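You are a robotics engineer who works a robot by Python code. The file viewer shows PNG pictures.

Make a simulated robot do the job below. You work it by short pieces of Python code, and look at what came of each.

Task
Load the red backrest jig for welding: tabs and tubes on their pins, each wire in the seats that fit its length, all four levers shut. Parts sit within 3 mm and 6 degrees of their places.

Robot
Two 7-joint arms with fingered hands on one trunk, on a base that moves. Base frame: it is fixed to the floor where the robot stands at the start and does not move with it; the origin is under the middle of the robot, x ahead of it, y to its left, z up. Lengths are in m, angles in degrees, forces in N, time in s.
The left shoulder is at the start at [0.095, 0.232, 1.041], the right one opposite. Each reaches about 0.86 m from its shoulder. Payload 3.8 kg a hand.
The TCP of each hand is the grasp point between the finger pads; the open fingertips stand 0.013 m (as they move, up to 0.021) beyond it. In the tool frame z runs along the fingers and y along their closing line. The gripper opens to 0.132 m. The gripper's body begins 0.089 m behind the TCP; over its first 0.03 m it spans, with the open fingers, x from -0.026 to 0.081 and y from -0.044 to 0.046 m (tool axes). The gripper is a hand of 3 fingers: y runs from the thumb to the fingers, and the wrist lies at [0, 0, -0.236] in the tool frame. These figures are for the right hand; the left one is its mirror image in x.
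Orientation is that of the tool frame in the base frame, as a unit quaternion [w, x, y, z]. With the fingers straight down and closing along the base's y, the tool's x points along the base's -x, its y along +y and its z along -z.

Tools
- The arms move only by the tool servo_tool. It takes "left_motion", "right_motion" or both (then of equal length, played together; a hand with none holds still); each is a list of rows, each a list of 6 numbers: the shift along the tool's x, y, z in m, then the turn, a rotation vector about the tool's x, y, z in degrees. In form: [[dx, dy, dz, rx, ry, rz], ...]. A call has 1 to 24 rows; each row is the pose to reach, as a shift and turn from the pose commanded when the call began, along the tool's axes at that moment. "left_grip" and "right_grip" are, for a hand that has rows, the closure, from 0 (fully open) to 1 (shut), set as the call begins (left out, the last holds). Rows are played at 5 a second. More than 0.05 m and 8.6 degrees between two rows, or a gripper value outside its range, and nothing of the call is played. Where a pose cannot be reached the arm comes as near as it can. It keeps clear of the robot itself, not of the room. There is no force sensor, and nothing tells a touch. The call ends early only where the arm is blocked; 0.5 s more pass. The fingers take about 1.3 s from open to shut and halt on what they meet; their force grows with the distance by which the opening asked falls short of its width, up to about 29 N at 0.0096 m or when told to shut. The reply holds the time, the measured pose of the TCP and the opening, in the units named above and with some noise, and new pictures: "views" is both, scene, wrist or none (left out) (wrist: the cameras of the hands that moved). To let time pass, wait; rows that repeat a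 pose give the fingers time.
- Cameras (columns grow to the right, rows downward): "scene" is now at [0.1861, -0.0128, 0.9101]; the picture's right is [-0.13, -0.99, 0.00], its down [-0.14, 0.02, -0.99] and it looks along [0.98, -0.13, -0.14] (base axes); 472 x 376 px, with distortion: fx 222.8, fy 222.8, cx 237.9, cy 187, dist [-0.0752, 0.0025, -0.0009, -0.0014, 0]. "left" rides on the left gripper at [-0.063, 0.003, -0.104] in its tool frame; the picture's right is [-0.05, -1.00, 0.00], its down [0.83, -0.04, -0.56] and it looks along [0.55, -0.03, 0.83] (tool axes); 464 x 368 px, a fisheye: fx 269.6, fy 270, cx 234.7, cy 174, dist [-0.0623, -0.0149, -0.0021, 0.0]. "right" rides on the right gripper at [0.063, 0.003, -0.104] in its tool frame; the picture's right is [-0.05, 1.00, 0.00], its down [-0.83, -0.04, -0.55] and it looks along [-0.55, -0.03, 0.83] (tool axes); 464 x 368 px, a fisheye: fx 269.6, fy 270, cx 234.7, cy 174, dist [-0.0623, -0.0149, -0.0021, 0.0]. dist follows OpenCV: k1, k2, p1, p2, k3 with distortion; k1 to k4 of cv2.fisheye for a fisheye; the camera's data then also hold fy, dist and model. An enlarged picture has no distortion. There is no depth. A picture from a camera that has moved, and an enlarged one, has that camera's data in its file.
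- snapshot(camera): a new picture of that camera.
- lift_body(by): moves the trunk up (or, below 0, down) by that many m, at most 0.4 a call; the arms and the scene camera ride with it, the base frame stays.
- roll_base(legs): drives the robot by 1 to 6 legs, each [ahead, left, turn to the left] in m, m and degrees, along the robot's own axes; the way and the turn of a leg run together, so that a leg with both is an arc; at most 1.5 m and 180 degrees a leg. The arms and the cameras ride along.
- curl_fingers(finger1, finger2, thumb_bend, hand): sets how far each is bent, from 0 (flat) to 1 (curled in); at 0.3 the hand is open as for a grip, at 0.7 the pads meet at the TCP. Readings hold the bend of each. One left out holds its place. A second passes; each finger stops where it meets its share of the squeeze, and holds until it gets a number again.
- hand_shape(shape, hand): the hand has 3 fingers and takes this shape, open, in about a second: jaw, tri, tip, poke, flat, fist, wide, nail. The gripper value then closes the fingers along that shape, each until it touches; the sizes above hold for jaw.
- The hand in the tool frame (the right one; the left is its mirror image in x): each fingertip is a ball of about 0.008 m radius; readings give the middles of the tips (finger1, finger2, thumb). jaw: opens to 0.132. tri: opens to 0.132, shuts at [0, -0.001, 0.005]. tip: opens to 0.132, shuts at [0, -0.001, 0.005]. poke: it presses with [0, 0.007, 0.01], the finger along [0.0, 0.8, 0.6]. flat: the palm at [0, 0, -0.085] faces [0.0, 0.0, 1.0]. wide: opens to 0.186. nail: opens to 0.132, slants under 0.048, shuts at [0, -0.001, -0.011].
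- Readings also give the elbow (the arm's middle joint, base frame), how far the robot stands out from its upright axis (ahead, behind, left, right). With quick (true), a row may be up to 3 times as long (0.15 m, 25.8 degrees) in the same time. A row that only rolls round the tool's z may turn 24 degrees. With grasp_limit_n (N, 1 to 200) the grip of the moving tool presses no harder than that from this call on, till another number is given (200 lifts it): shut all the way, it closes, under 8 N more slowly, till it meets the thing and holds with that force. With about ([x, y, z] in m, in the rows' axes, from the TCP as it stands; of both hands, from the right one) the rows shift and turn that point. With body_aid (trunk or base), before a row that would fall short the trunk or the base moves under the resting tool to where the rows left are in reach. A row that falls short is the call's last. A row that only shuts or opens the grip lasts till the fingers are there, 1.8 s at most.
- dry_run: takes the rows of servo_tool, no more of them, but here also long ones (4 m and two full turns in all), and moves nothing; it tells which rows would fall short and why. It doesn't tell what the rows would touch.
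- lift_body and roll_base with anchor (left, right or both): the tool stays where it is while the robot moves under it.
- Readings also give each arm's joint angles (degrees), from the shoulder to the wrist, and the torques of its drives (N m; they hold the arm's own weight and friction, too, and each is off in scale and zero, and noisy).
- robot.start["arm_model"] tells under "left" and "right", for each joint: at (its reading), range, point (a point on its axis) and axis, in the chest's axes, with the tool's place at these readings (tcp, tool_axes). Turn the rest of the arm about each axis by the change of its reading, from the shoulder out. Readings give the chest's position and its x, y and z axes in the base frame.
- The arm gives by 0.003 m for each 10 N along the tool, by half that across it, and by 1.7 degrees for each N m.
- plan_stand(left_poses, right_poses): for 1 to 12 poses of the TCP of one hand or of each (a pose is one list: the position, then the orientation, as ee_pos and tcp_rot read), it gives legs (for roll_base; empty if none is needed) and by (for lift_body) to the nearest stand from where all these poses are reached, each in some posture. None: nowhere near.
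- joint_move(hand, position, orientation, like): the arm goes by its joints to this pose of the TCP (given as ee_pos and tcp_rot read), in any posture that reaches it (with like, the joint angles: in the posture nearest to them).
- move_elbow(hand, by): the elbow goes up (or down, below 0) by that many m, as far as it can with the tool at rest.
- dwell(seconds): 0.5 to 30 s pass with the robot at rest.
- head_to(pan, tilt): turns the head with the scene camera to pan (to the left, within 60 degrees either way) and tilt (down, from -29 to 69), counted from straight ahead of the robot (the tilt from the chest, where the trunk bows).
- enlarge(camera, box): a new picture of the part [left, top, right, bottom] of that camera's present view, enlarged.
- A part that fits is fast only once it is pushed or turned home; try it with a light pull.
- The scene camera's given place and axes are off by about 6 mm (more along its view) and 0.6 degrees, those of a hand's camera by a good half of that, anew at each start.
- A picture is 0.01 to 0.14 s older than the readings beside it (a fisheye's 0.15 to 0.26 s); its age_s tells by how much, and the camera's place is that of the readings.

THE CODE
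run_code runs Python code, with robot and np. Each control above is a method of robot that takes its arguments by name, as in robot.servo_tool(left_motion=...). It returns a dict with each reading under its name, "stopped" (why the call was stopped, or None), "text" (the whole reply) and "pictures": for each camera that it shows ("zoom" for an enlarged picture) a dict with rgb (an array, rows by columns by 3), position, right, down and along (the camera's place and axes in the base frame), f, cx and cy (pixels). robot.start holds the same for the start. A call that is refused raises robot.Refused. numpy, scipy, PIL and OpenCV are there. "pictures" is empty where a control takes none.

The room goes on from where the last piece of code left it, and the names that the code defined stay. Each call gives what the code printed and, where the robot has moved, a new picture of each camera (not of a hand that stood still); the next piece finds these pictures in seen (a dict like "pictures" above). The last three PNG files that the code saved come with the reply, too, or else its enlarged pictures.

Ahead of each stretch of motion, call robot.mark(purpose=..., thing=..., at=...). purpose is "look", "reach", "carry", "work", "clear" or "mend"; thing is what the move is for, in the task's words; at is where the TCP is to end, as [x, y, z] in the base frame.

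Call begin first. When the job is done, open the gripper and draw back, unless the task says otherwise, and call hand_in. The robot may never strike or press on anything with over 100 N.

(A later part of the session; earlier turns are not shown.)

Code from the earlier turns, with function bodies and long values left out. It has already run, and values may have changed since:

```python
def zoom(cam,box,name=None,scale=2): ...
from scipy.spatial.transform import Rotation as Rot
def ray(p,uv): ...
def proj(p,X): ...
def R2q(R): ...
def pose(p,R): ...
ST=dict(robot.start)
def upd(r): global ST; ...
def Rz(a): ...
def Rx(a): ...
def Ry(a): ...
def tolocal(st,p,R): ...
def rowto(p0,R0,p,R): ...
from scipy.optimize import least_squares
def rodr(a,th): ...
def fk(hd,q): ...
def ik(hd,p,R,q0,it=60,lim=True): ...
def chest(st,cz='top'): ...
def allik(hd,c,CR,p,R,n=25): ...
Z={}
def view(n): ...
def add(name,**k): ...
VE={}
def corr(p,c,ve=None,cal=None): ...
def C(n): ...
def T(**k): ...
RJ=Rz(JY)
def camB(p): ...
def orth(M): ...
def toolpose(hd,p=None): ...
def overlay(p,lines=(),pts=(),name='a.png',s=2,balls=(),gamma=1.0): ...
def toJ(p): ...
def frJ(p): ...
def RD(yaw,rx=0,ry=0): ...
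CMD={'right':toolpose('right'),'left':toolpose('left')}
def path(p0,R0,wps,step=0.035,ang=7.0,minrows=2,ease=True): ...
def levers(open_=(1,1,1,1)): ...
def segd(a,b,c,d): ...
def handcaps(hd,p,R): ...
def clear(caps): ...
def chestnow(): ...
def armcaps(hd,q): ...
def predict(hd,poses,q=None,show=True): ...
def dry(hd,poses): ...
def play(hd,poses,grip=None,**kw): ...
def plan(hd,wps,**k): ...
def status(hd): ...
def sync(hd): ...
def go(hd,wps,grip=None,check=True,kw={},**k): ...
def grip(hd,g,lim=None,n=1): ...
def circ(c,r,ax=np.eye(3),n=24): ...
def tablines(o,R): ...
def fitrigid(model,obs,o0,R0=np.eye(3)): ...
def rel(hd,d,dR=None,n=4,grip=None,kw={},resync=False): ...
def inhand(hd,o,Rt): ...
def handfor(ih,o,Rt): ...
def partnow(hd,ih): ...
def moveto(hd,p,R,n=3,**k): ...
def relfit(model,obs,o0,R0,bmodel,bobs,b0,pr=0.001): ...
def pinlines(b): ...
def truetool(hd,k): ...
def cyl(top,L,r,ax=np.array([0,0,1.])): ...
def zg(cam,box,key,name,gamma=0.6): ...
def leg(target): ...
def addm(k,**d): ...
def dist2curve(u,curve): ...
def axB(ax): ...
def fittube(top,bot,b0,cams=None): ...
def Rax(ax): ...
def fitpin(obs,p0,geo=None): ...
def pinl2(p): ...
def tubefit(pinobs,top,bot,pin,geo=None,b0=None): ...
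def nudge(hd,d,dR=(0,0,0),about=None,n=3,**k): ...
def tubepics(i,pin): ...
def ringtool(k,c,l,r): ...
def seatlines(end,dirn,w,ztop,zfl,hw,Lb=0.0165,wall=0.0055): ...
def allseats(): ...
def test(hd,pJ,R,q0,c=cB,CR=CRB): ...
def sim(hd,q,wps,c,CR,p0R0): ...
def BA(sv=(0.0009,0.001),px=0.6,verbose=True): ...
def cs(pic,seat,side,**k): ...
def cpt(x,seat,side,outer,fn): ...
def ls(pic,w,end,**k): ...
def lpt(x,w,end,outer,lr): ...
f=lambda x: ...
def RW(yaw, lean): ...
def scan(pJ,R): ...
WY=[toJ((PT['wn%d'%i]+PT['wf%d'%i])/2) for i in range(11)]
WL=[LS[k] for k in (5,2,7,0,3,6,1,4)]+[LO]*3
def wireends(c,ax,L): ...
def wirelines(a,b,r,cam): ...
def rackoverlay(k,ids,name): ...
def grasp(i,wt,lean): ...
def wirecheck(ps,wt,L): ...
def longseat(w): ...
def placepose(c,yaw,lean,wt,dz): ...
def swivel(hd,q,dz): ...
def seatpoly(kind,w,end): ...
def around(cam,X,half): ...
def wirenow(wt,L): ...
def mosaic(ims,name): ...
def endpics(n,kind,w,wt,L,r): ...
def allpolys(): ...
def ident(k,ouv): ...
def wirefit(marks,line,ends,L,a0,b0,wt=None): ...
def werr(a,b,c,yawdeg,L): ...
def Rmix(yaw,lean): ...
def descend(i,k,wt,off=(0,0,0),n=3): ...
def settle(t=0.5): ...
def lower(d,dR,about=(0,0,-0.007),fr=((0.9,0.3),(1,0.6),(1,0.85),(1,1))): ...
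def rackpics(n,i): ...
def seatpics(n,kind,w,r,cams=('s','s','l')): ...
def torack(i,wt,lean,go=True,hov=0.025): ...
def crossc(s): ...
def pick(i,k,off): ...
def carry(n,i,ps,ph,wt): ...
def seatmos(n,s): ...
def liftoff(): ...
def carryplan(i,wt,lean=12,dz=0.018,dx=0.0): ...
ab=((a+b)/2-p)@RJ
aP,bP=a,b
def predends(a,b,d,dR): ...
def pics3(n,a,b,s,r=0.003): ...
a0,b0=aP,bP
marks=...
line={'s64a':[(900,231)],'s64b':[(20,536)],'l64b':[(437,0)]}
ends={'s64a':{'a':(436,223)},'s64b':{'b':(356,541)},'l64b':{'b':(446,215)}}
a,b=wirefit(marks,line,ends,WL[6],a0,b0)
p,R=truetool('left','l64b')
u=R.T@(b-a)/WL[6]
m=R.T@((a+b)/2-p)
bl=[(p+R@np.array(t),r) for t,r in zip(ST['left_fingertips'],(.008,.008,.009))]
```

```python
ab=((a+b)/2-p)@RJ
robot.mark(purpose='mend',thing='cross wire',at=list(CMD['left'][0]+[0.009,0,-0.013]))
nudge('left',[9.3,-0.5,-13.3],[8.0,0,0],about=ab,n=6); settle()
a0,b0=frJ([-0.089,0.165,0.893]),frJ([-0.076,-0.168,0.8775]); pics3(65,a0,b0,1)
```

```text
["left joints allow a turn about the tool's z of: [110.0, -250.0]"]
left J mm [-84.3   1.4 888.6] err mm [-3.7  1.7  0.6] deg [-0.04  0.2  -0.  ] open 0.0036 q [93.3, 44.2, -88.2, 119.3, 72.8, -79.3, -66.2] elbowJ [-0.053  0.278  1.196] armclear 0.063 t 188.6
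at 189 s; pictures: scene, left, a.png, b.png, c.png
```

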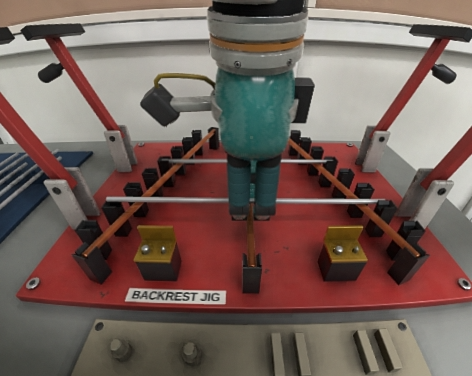

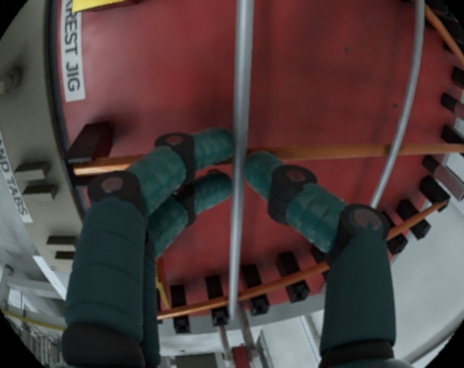

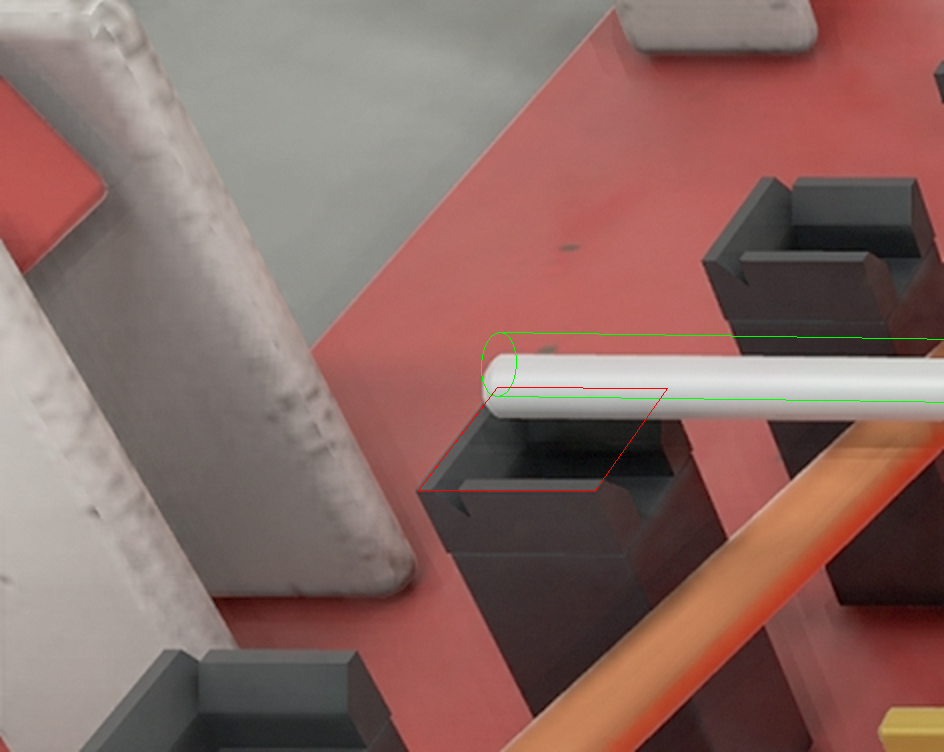

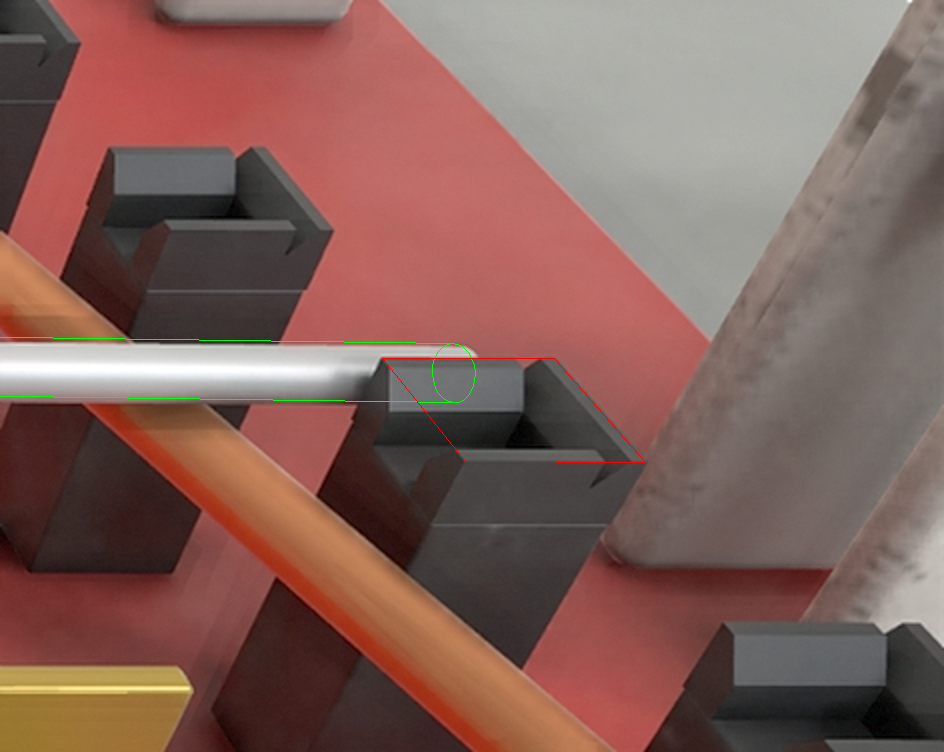

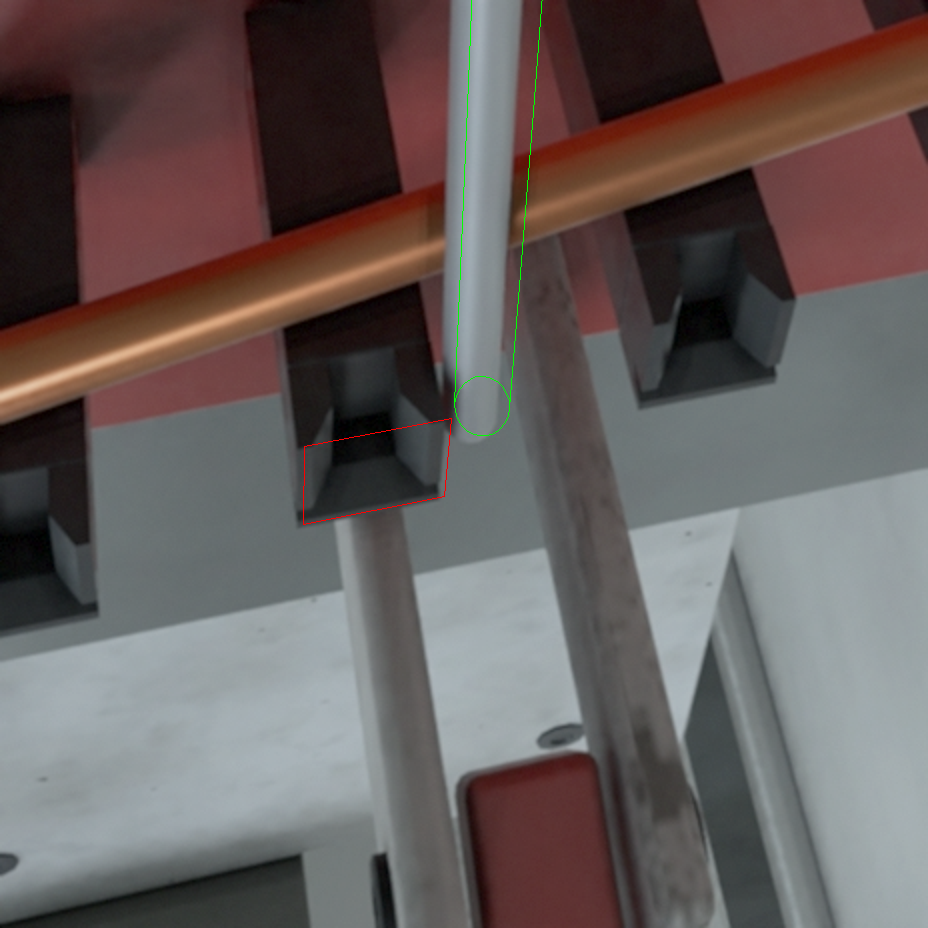

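```python
grip('left',0.998,lim=6,n=3); print(ST['left_bend'])
nudge('left',[0,0,6.5],[-2.3,0,0],about=(0,0,-0.004),n=3); settle(); print(ST['left_opening'],ST['left_fingertips'])
a0,b0=predends(frJ([-0.090,0.165,0.891]),frJ([-0.077,-0.168,0.8775]),[0,0,6.5],[-2.3,0,0]); pics3(66,a0,b0,1)
```

```text
open 0.0025 [[-0.0116, 0.0092, 0.0051], [0.0125, 0.0092, 0.0047], [-0.0004, -0.0101, 0.0038]] None
[0.7, 0.7, 0.69]
["left joints allow a turn about the tool's z of: [110.0, -250.0]"]
left J mm [-82.6   0.9 895.1] err mm [-2.   0.9  0.6] deg [0.02 0.1  0.08] open 0.0025 q [93.0, 46.1, -87.3, 120.8, 72.3, -78.0, -66.2] elbowJ [-0.056  0.287  1.2  ] armclear 0.063 t 191.0
0.0025 [[-0.0116, 0.008, 0.0048], [0.0125, 0.0092, 0.0047], [-0.0004, -0.0101, 0.0038]]
at 192 s; pictures: scene, left, a.png, b.png, c.png
```

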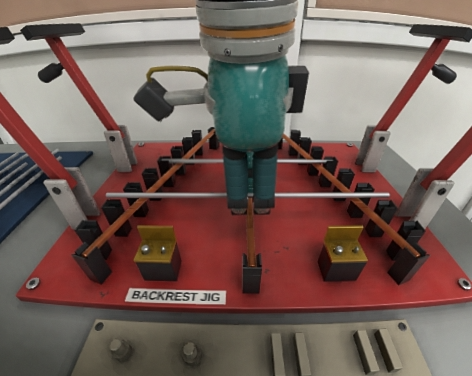

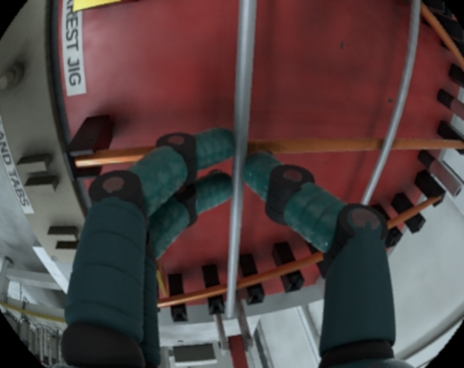

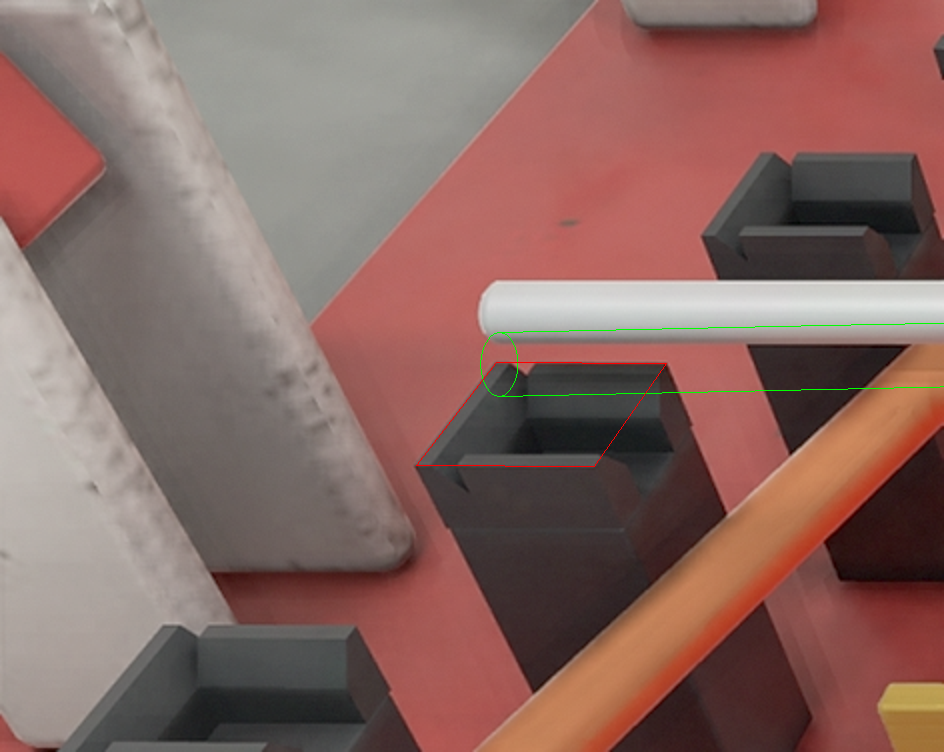

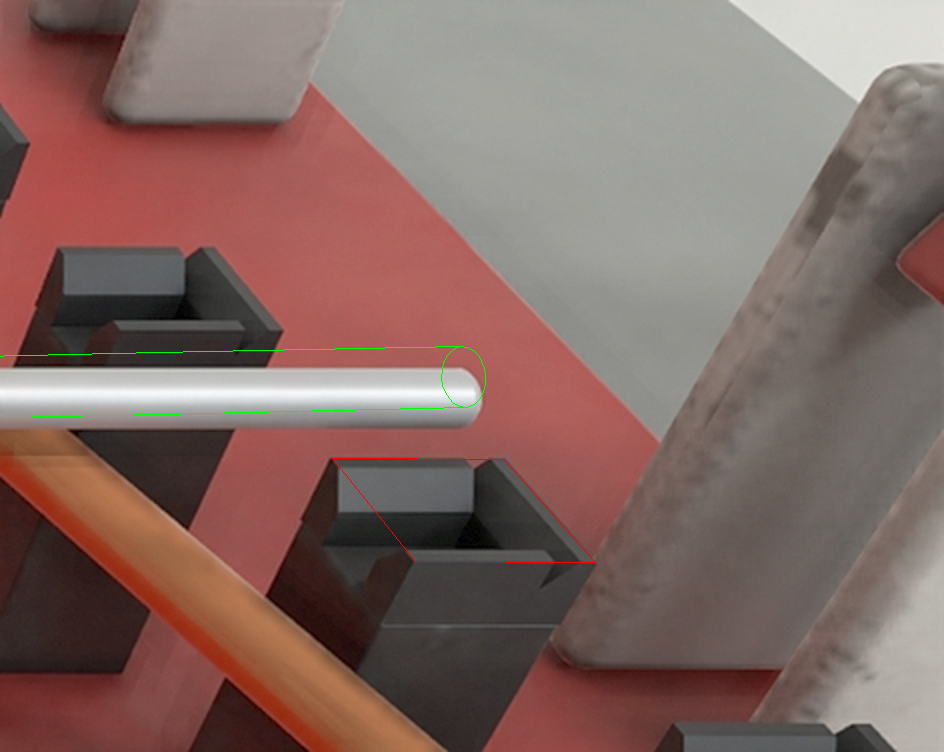

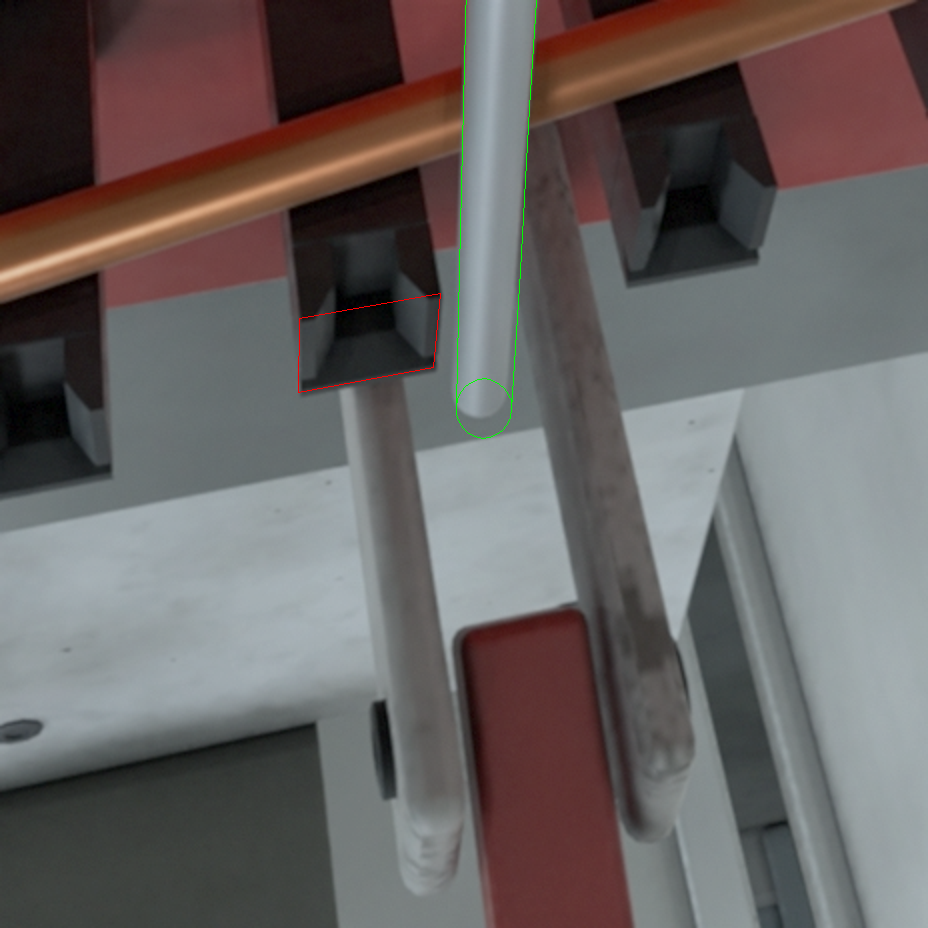

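```python
marks={'s66a':[((496,362),(498,363)),((416,465),(416,465)),((667,364),(667,364))],
 's66b':[((332,458),(332,458)),((505,459),(501,459)),((596,562),(596,562))],
 'l66b':[((299,393),(299,396)),((433,368),(436,370))]}
line={'s66a':[(900,312)],'s66b':[(20,398)],'l66b':[(501,0)]}
ends={'s66a':{'a':(499,311)},'s66b':{'b':(461,398)},'l66b':{'b':(480,389)}}
def linepts(k,rows,a,b,dark=False):
    """centre of the silver wire in given rows of a left picture (by low saturation)"""
    im=np.asarray(Z[k]['rgb']).astype(float); cam=C(k); U=np.array(proj(cam,a+(b-a)*np.linspace(0,1,200)[:,None])); ok=((a+(b-a)*np.linspace(0,1,200)[:,None]-cam['position'])@cam['along'])>0.03; U=U[ok]; U=U[np.argsort(U[:,1])]; o=[]
    for v in rows:
        u0=np.interp(v,U[:,1],U[:,0]); lo=int(max(0,u0-60)); row=im[v-1:v+2,lo:int(u0+60)].mean(0); g=(row[:,1]+row[:,2])/2/row[:,0]; th=(np.percentile(g,10)+np.percentile(g,95))/2; idx=np.where(g>th)[0]
        o.append((2*(lo+(idx.min()+idx.max())/2)+.5,2*v+.5)); print('row',v,'width',idx.max()-idx.min()+1,'off px',round(lo+(idx.min()+idx.max())/2-u0,1))
    return o
Z['l66c']=zoom('left',[190,0,300,110]); line['l66c']=linepts('l66c',[10,200,400],a0,b0)
a,b=wirefit(marks,line,ends,WL[6],a0,b0); e,rot=werr(a,b,crossc(1),90,WL[6])
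overlay(C('l66c'),wirelines(a,b,0.003,C('l66c')),name='a.png',gamma=0.7)
```

```text
row 10 width 62 off px 15.1
row 200 width 54 off px 12.2
row 400 width 46 off px 9.8
l66 [-1.5 -0.8 -1.1] [0.02 0.1  0.22] | s66 [-1.3 -0.   0.2] [-0.03 -0.01  0.04] | 
res [-0.2 -0.1  0.3  0.1 -0.1 -0.2 -0.1  0.   0.6 -0.1 -0.3 -0.   0.2 -0.2 -0.4  0.1  0.1 -0.1  0.4  0.2  0.1 -0.4 -0.1  0.1  0.   0.1 -0.1  0.1]
ends [-88.4 164.2 895.9] [ -77.1 -169.   888. ] sd [0.3 0.4 0.2] [0.15 0.13]
in hand [ 2.4 -0.8  2.6] [-0.86  3.86] true-cmd [-3.4  0.2 -0.3]
centre err mm [ 6.  -2.3 13. ] end errs [ 0.3 -2.4 17. ] [11.6 -2.1  9.1] fix rot [-1.35  0.   -1.94]
at 192 s; pictures: a.png
```

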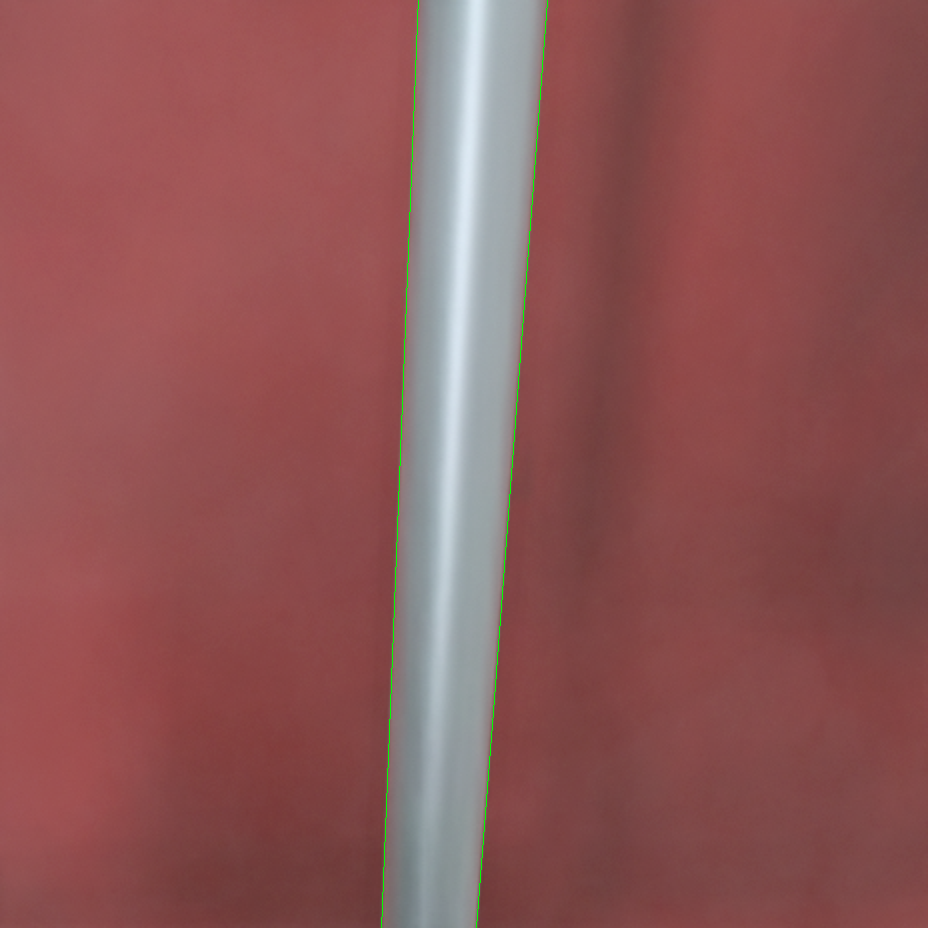

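```python
p,R=truetool('left','l66b'); ab=((a+b)/2-p)@RJ
robot.mark(purpose='carry',thing='cross wire',at=list(CMD['left'][0]+[-0.006,0.002,-0.007]))
p0,R0=CMD['left']; ps=[]
for fr,fl,fz in((0.9,0.2,-0.05),(1,0.7,0),(1,1,0.25),(1,1,0.7),(1,1,1)):
    Rm=Rot.from_rotvec(RJ@np.radians([-1.5*fr,0,-1.94*fl])).as_matrix(); A=RJ@ab
    ps.append((p0+A-Rm@A+RJ@np.array([-6.0*fl,2.1*fl,-7.3*fz])*1e-3,Rm@R0))
play('left',ps); settle()
a0,b0=predends(a,b,[-6,2.1,-7.3],[-1.5,0,-1.94]); pics3(67,a0,b0,1); print(toJ(a0),toJ(b0))
```

```text
["left joints allow a turn about the tool's z of: [110.0, -260.0]"]
left J mm [-87.4   2.2 888.9] err mm [-0.9  0.1  1.8] deg [-0.19  0.16  0.1 ] open 0.0025 q [91.7, 47.2, -87.6, 122.8, 69.9, -76.2, -66.6] elbowJ [-0.056  0.299  1.197] armclear 0.056 t 192.8
[-0.0887  0.1665  0.8842] [-0.0887 -0.1671  0.8851]
at 193 s; pictures: scene, left, a.png, b.png, c.png
```

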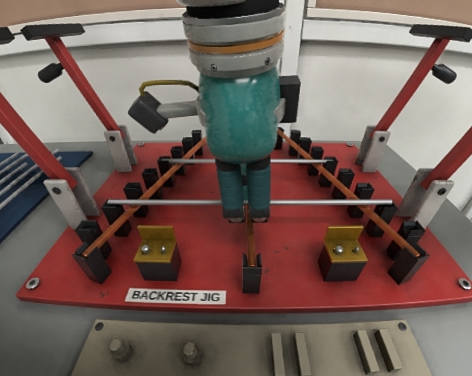

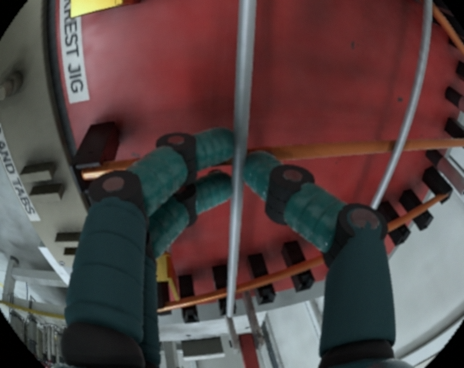

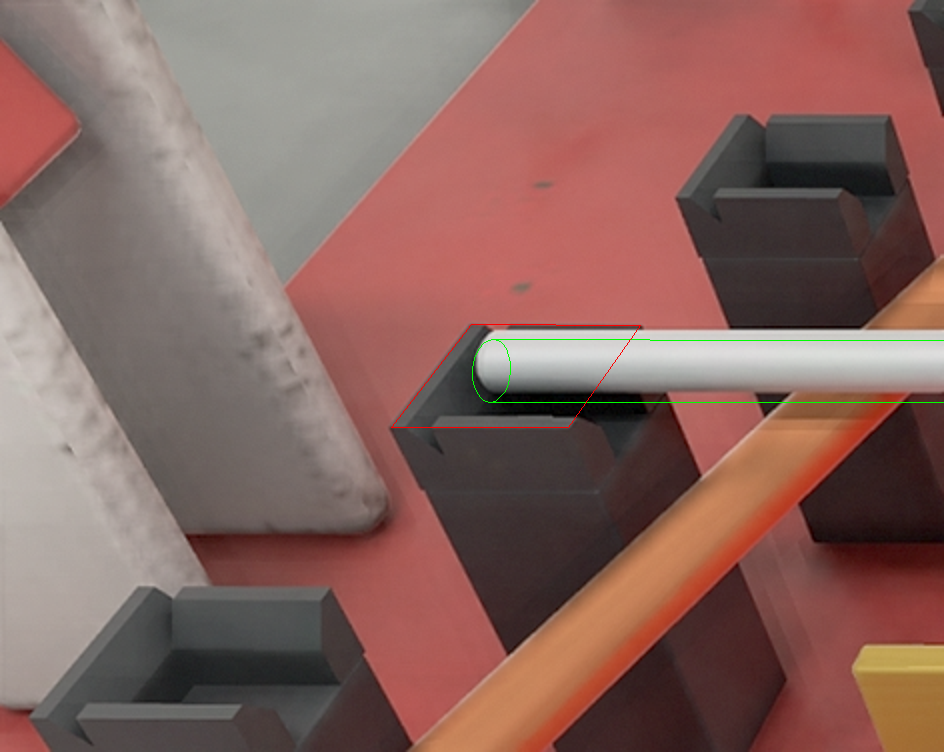

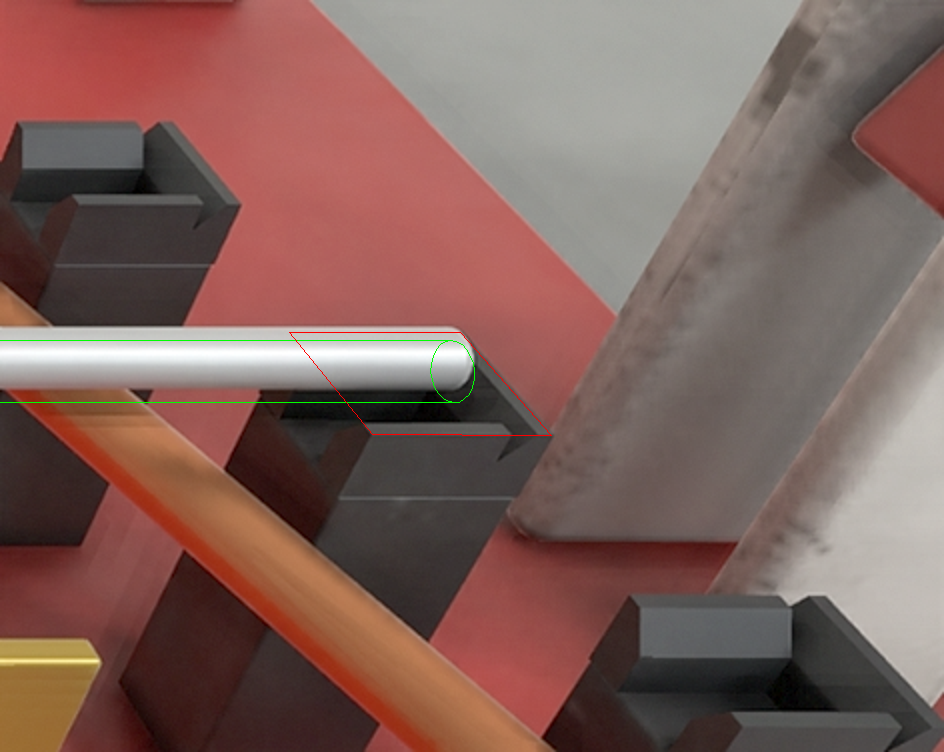

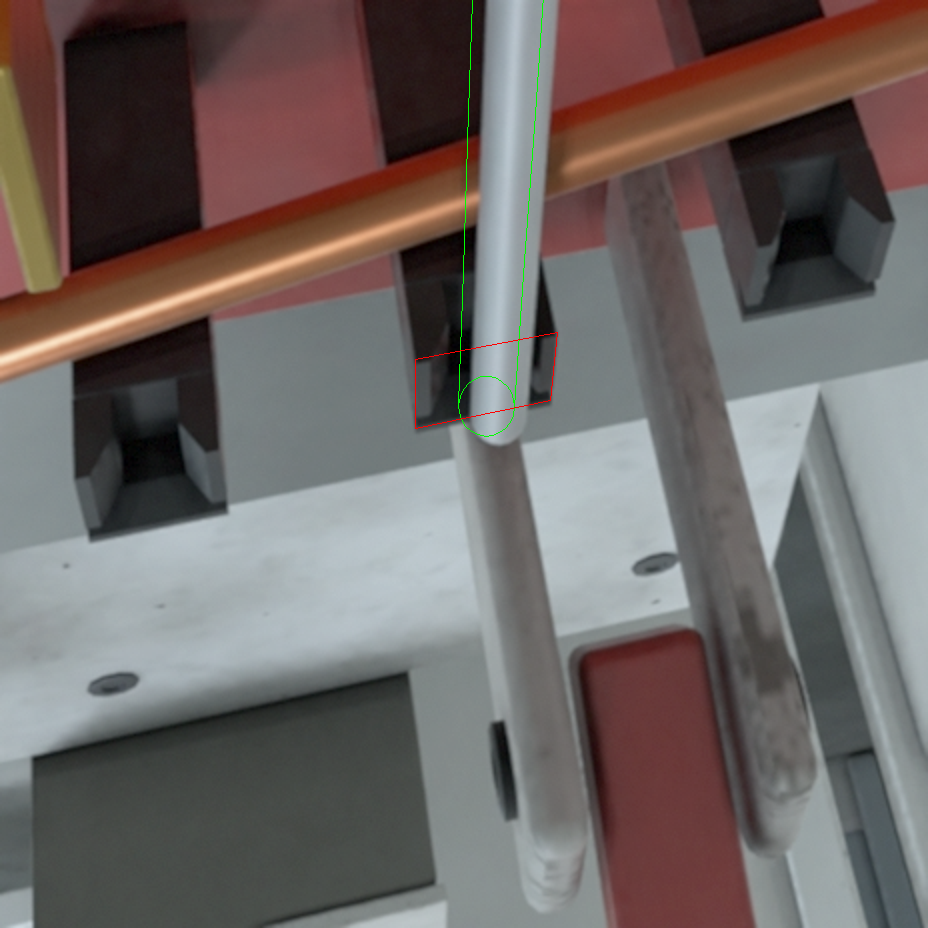

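```python
nudge('left',[-1.4,0.5,-2.0],n=2)
robot.mark(purpose='clear',thing='cross wire',at=list(CMD['left'][0]+[0,0,0.05]))
grip('left',0.885,n=2); settle()
VE['s47']=VE['s66'].copy(); seatmos(68,1)
```

```text
["left joints allow a turn about the tool's z of: [110.0, -260.0]"]
left J mm [-89.3   3.4 888. ] err mm [-1.3  0.8  2.9] deg [-0.33 -0.17  0.11] open 0.0027 q [91.6, 47.2, -87.7, 123.1, 69.5, -76.2, -66.2] elbowJ [-0.057  0.298  1.193] armclear 0.055 t 194.0
open 0.0175 [[-0.0117, 0.0163, 0.006], [0.0116, 0.0151, 0.0055], [0.0001, -0.019, 0.0041]] None
at 196 s; pictures: scene, left, a.png
```

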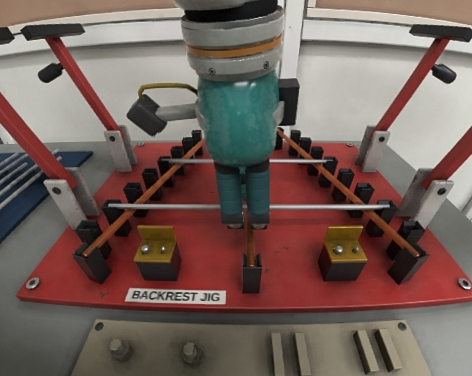

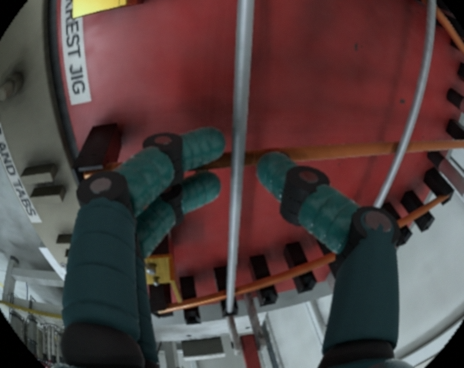

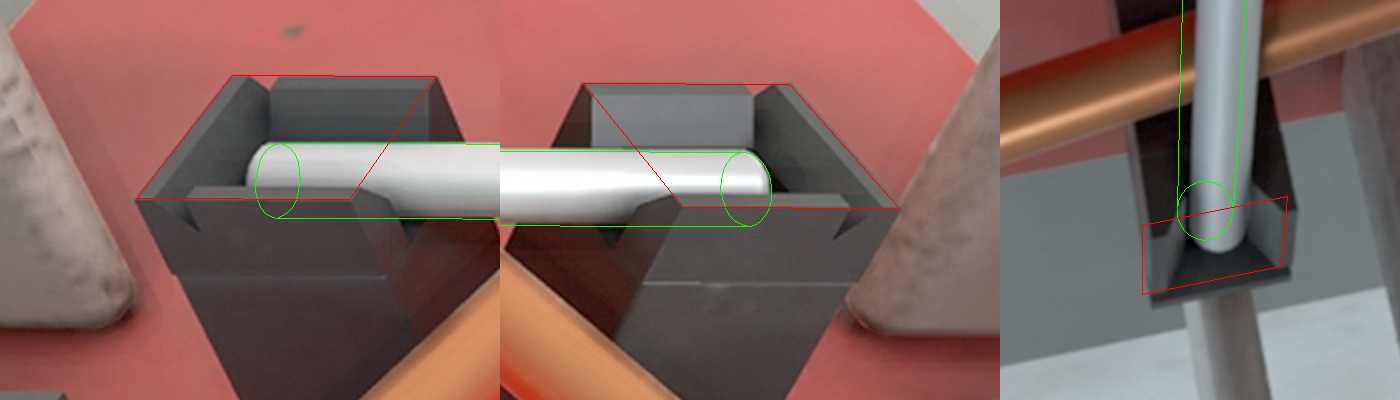

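```python
wtS=[0.0,-0.001,0.0044]
def rackfit(k,ids,rows=range(6,150,8),show=True):
    """shift of the camera (jig y,z) that lays the model wires on the seen ones"""
    im=np.asarray(Z[k]['rgb']).astype(float); cam=C(k); obs=[]
    for i in ids:
        a,b=frJ(WY[i]-[0.09,0,0]),frJ(WY[i]+[0.09,0,0]); X=a+(b-a)*np.linspace(0,1,100)[:,None]; U=np.array(proj(cam,X)); U=U[np.argsort(U[:,1])]
        for v in rows:
            u0=np.interp(v,U[:,1],U[:,0]); lo=int(u0-42); hi=int(u0+42)
            if lo<0 and u0<22: continue
            lo=max(lo,0); row=im[v-1:v+2,lo:hi,0].mean(0); bg=np.percentile(row,10); pk=np.percentile(row,90); th=bg+0.3*(pk-bg); idx=np.where(row>th)[0]
            if idx.min()==0 or idx.max()==len(row)-1 or len(idx)!=idx.max()-idx.min()+1: continue
            l=idx.min(); r=idx.max(); ul=l-(row[l]-th)/(row[l]-row[l-1]); ur=r+(row[r]-th)/(row[r]-row[r+1]); obs.append((i,lo+ul,lo+ur,v))
    def res(x):
        o=[]
        for i,ul,ur,v in obs:
            d=(ray(cam,(ul,v))[1]+ray(cam,(ur,v))[1])@RJ; c=toJ(cam['position'])+[0,x[0],x[1]]; t=(WY[i][2]-c[2])/d[2]; o.append((c[1]+t*d[1]-WY[i][1])*1e3)
        return np.array(o+[x[1]/0.01*0.3])
    s=least_squares(res,[0,0],x_scale=1e-3); rr=s.fun[:-1]; I=np.array([o[0] for o in obs])
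    if show: print(k,'dy,dz mm',(s.x*1e3).round(2),'res',{i:(int((I==i).sum()),round(rr[I==i].mean(),2)) for i in ids if (I==i).any()})
    return s.x
for k,i in(('l50a',7),('l54a',6),('l57a',6),('l58a',6)):
    x=rackfit(k,[i-2,i-1,i]); p,R=truetool('left',k); print('  wire in tool',(R.T@(frJ(WY[i])-p-RJ@[0,x[0],x[1]])*1e3).round(1))
out=torack(5,wtS,-12)
if out is True: rackpics(69,5); x=rackfit('l69a',[3,4,5]); p,R=truetool('left','l69a'); print('  wire in tool',(R.T@(frJ(WY[5])-p-RJ@[0,x[0],x[1]])*1e3).round(1))
```

```text
l50a dy,dz mm [-0.4   0.12] res {5: (18, np.float64(0.04)), 6: (18, np.float64(-0.08)), 7: (18, np.float64(0.04))}
  wire in tool [ 1.  -0.3 30.7]
l54a dy,dz mm [-0.26 -1.59] res {4: (18, np.float64(-0.07)), 5: (18, np.float64(0.14)), 6: (18, np.float64(-0.07))}
  wire in tool [ 2.1 -1.  27.8]
l57a dy,dz mm [-0.87  1.69] res {4: (18, np.float64(-0.17)), 5: (18, np.float64(0.34)), 6: (18, np.float64(-0.18))}
  wire in tool [-1.5  0.2 27.7]
l58a dy,dz mm [-0.11  0.32] res {4: (7, np.float64(-0.23)), 5: (18, np.float64(0.18)), 6: (18, np.float64(-0.09))}
  wire in tool [ 2.  -2.7  4.3]
23 rows
pred err 0.0001 armclear 0.071 handclear 0.026 q [  78.  114. -107.   95.  125.  -55.  -94.] elbowJ [-0.287  0.559  1.277]
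23 rows: every row is in reach
["left joints allow a turn about the tool's z of: [70.0, -260.0]"]
left J mm [-37.4 521.5 883.8] err mm [-0.7  3.1  1.4] deg [-0.03 -0.23 -0.26] open 0.0143 q [77.0, 113.7, -106.1, 94.3, 125.7, -54.2, -95.3] elbowJ [-0.289  0.562  1.276] armclear 0.205 t 201.0
reported [ 0.4  1.6 31.7] by cmd [-0.  -1.  29.4]
l69a dy,dz mm [-0.92 -1.24] res {3: (18, np.float64(-0.04)), 4: (18, np.float64(0.09)), 5: (18, np.float64(-0.04))}
  wire in tool [ 0.4  1.  30.3]
at 202 s; pictures: scene, left, a.png, b.png
```

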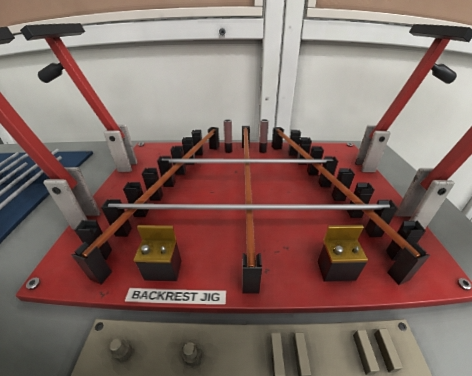

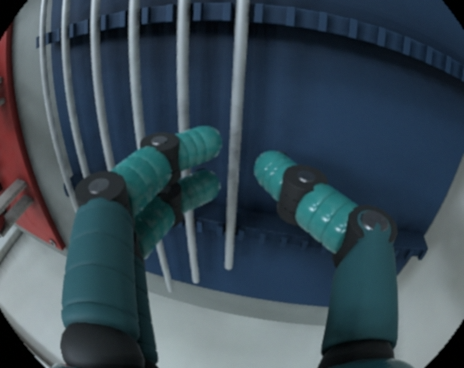

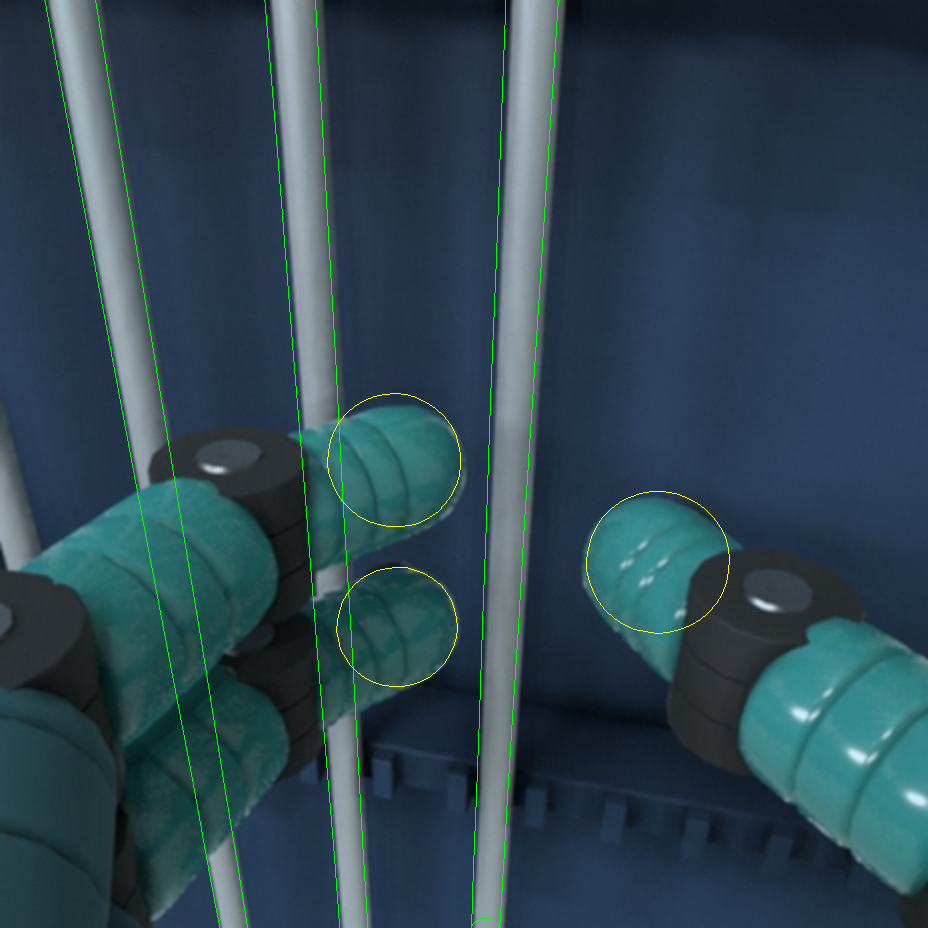

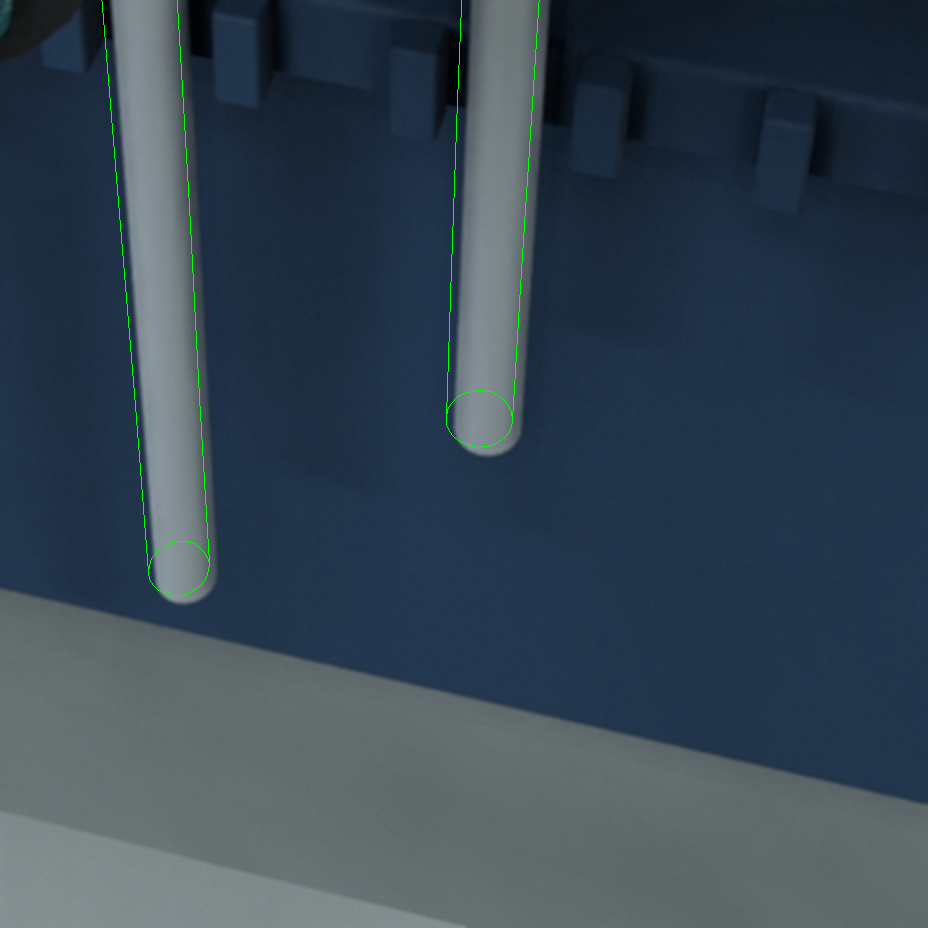

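```python
def inhand(k,i):
    ids=[j for j in(i-2,i-1,i) if j>=0]; x=rackfit(k,ids); p,R=truetool('left',k); w=R.T@(frJ(WY[i])-p-RJ@[0,x[0],x[1]]); print('  wire in tool',(w*1e3).round(1)); return w
def godown(n,i,w,fx=0.6,fy=0.5):
    p0,R0=CMD['left']; d=(w-np.array(wtS))*[fx,fy,1]; robot.mark(purpose='reach',thing='cross wire',at=list(p0+R0@d))
    play('left',[(p0+R0@(d*[a_,a_,b_]),R0) for a_,b_ in((0.8,0.35),(1,0.75),(1,0.95),(1,1))]); settle(); rackpics(n,i); return inhand('l%da'%n,i)
w=godown(70,5,np.array([0.0004,0.001,0.0303]))
```

```text
["left joints allow a turn about the tool's z of: [70.0, -260.0]"]
left J mm [-36.8 513.6 857.2] err mm [-0.3  1.5 -0.1] deg [-0.09 -0.25 -0.32] open 0.0143 q [74.9, 110.7, -107.6, 94.1, 126.5, -49.6, -95.3] elbowJ [-0.272  0.557  1.271] armclear 0.200 t 202.6
reported [ 0.3 -0.5  3.8] by cmd [-0.2 -2.   3.5]
l70a dy,dz mm [-1.09 -0.5 ] res {3: (1, np.float64(-0.47)), 4: (18, np.float64(0.05)), 5: (18, np.float64(-0.03))}
  wire in tool [ 0.3 -1.5  3.1]
at 203 s; pictures: scene, left, a.png, b.png
```

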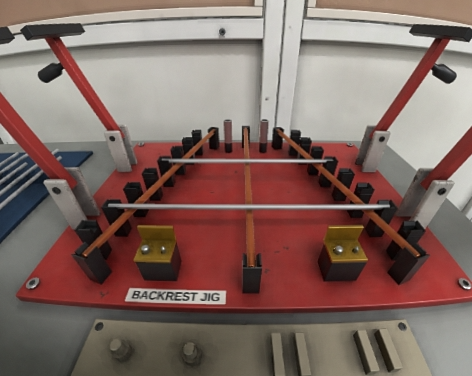

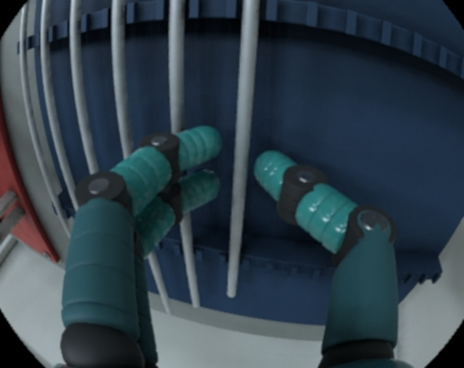

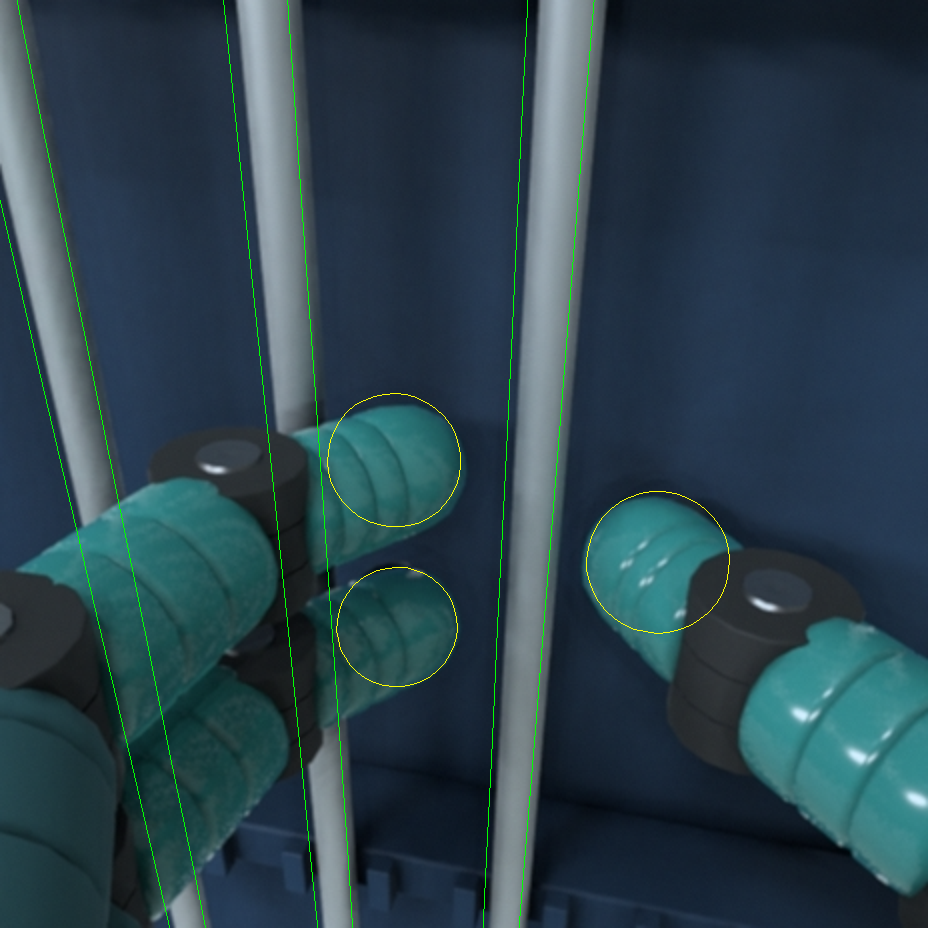

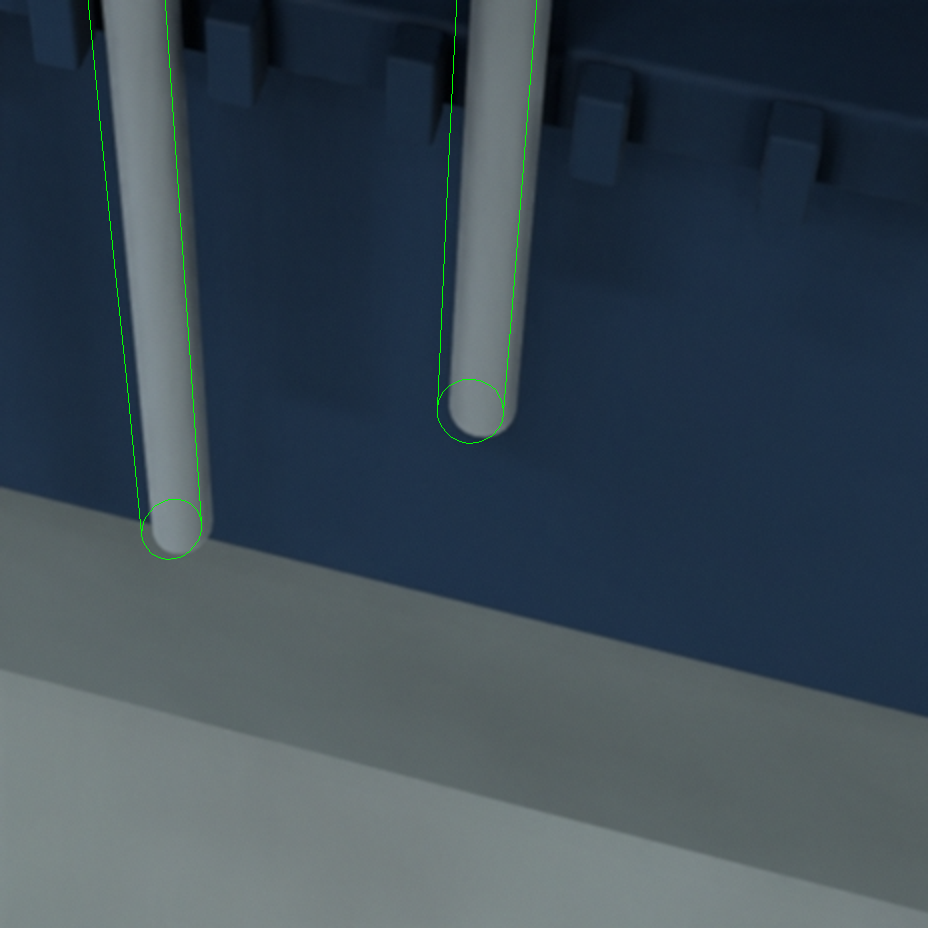

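```python
def pinch(d=(0,0,0),lim=7):
    p0,R0=CMD['left']; play('left',[(p0+R0@np.array(d)*1e-3,R0)]*4,grip=0.998,grasp_limit_n=lim); settle(); print(ST['left_opening'],ST['left_fingertips'])
    im=overlay(zoom('left',[190,110,290,220]),name=None,gamma=0.8); return im.resize((600,600))
im1=pinch((0,0,-0.8))
liftoff(); im2=overlay(zoom('left',[190,110,290,220]),name=None,gamma=0.8).resize((600,600)); mosaic([im1,im2],'a.png')
```

```text
["left joints allow a turn about the tool's z of: [70.0, -260.0]"]
left J mm [-35.8 513.7 858.6] err mm [0.6 1.5 0.5] deg [-0.03 -0.27 -0.3 ] open 0.0009 q [74.9, 110.9, -107.5, 94.2, 126.4, -49.8, -95.2] elbowJ [-0.274  0.555  1.268] armclear 0.201 t 204.7
0.0009 [[-0.0122, 0.0089, 0.0062], [0.0126, 0.0096, 0.005], [0.0005, -0.0089, 0.004]]
["left joints allow a turn about the tool's z of: [80.0, -260.0]"]
left J mm [-38.6 513.  899.1] err mm [-2.2  0.7  1. ] deg [ 0.02 -0.23 -0.21] open 0.0008 q [77.1, 115.3, -103.1, 96.3, 124.0, -56.3, -92.6] elbowJ [-0.294  0.559  1.28 ] armclear 0.206 t 206.2
0.0008 [[-0.0122, 0.0089, 0.0062], [0.0126, 0.0096, 0.005], [0.0005, -0.0089, 0.004]]
at 206 s; pictures: scene, left, a.png
```

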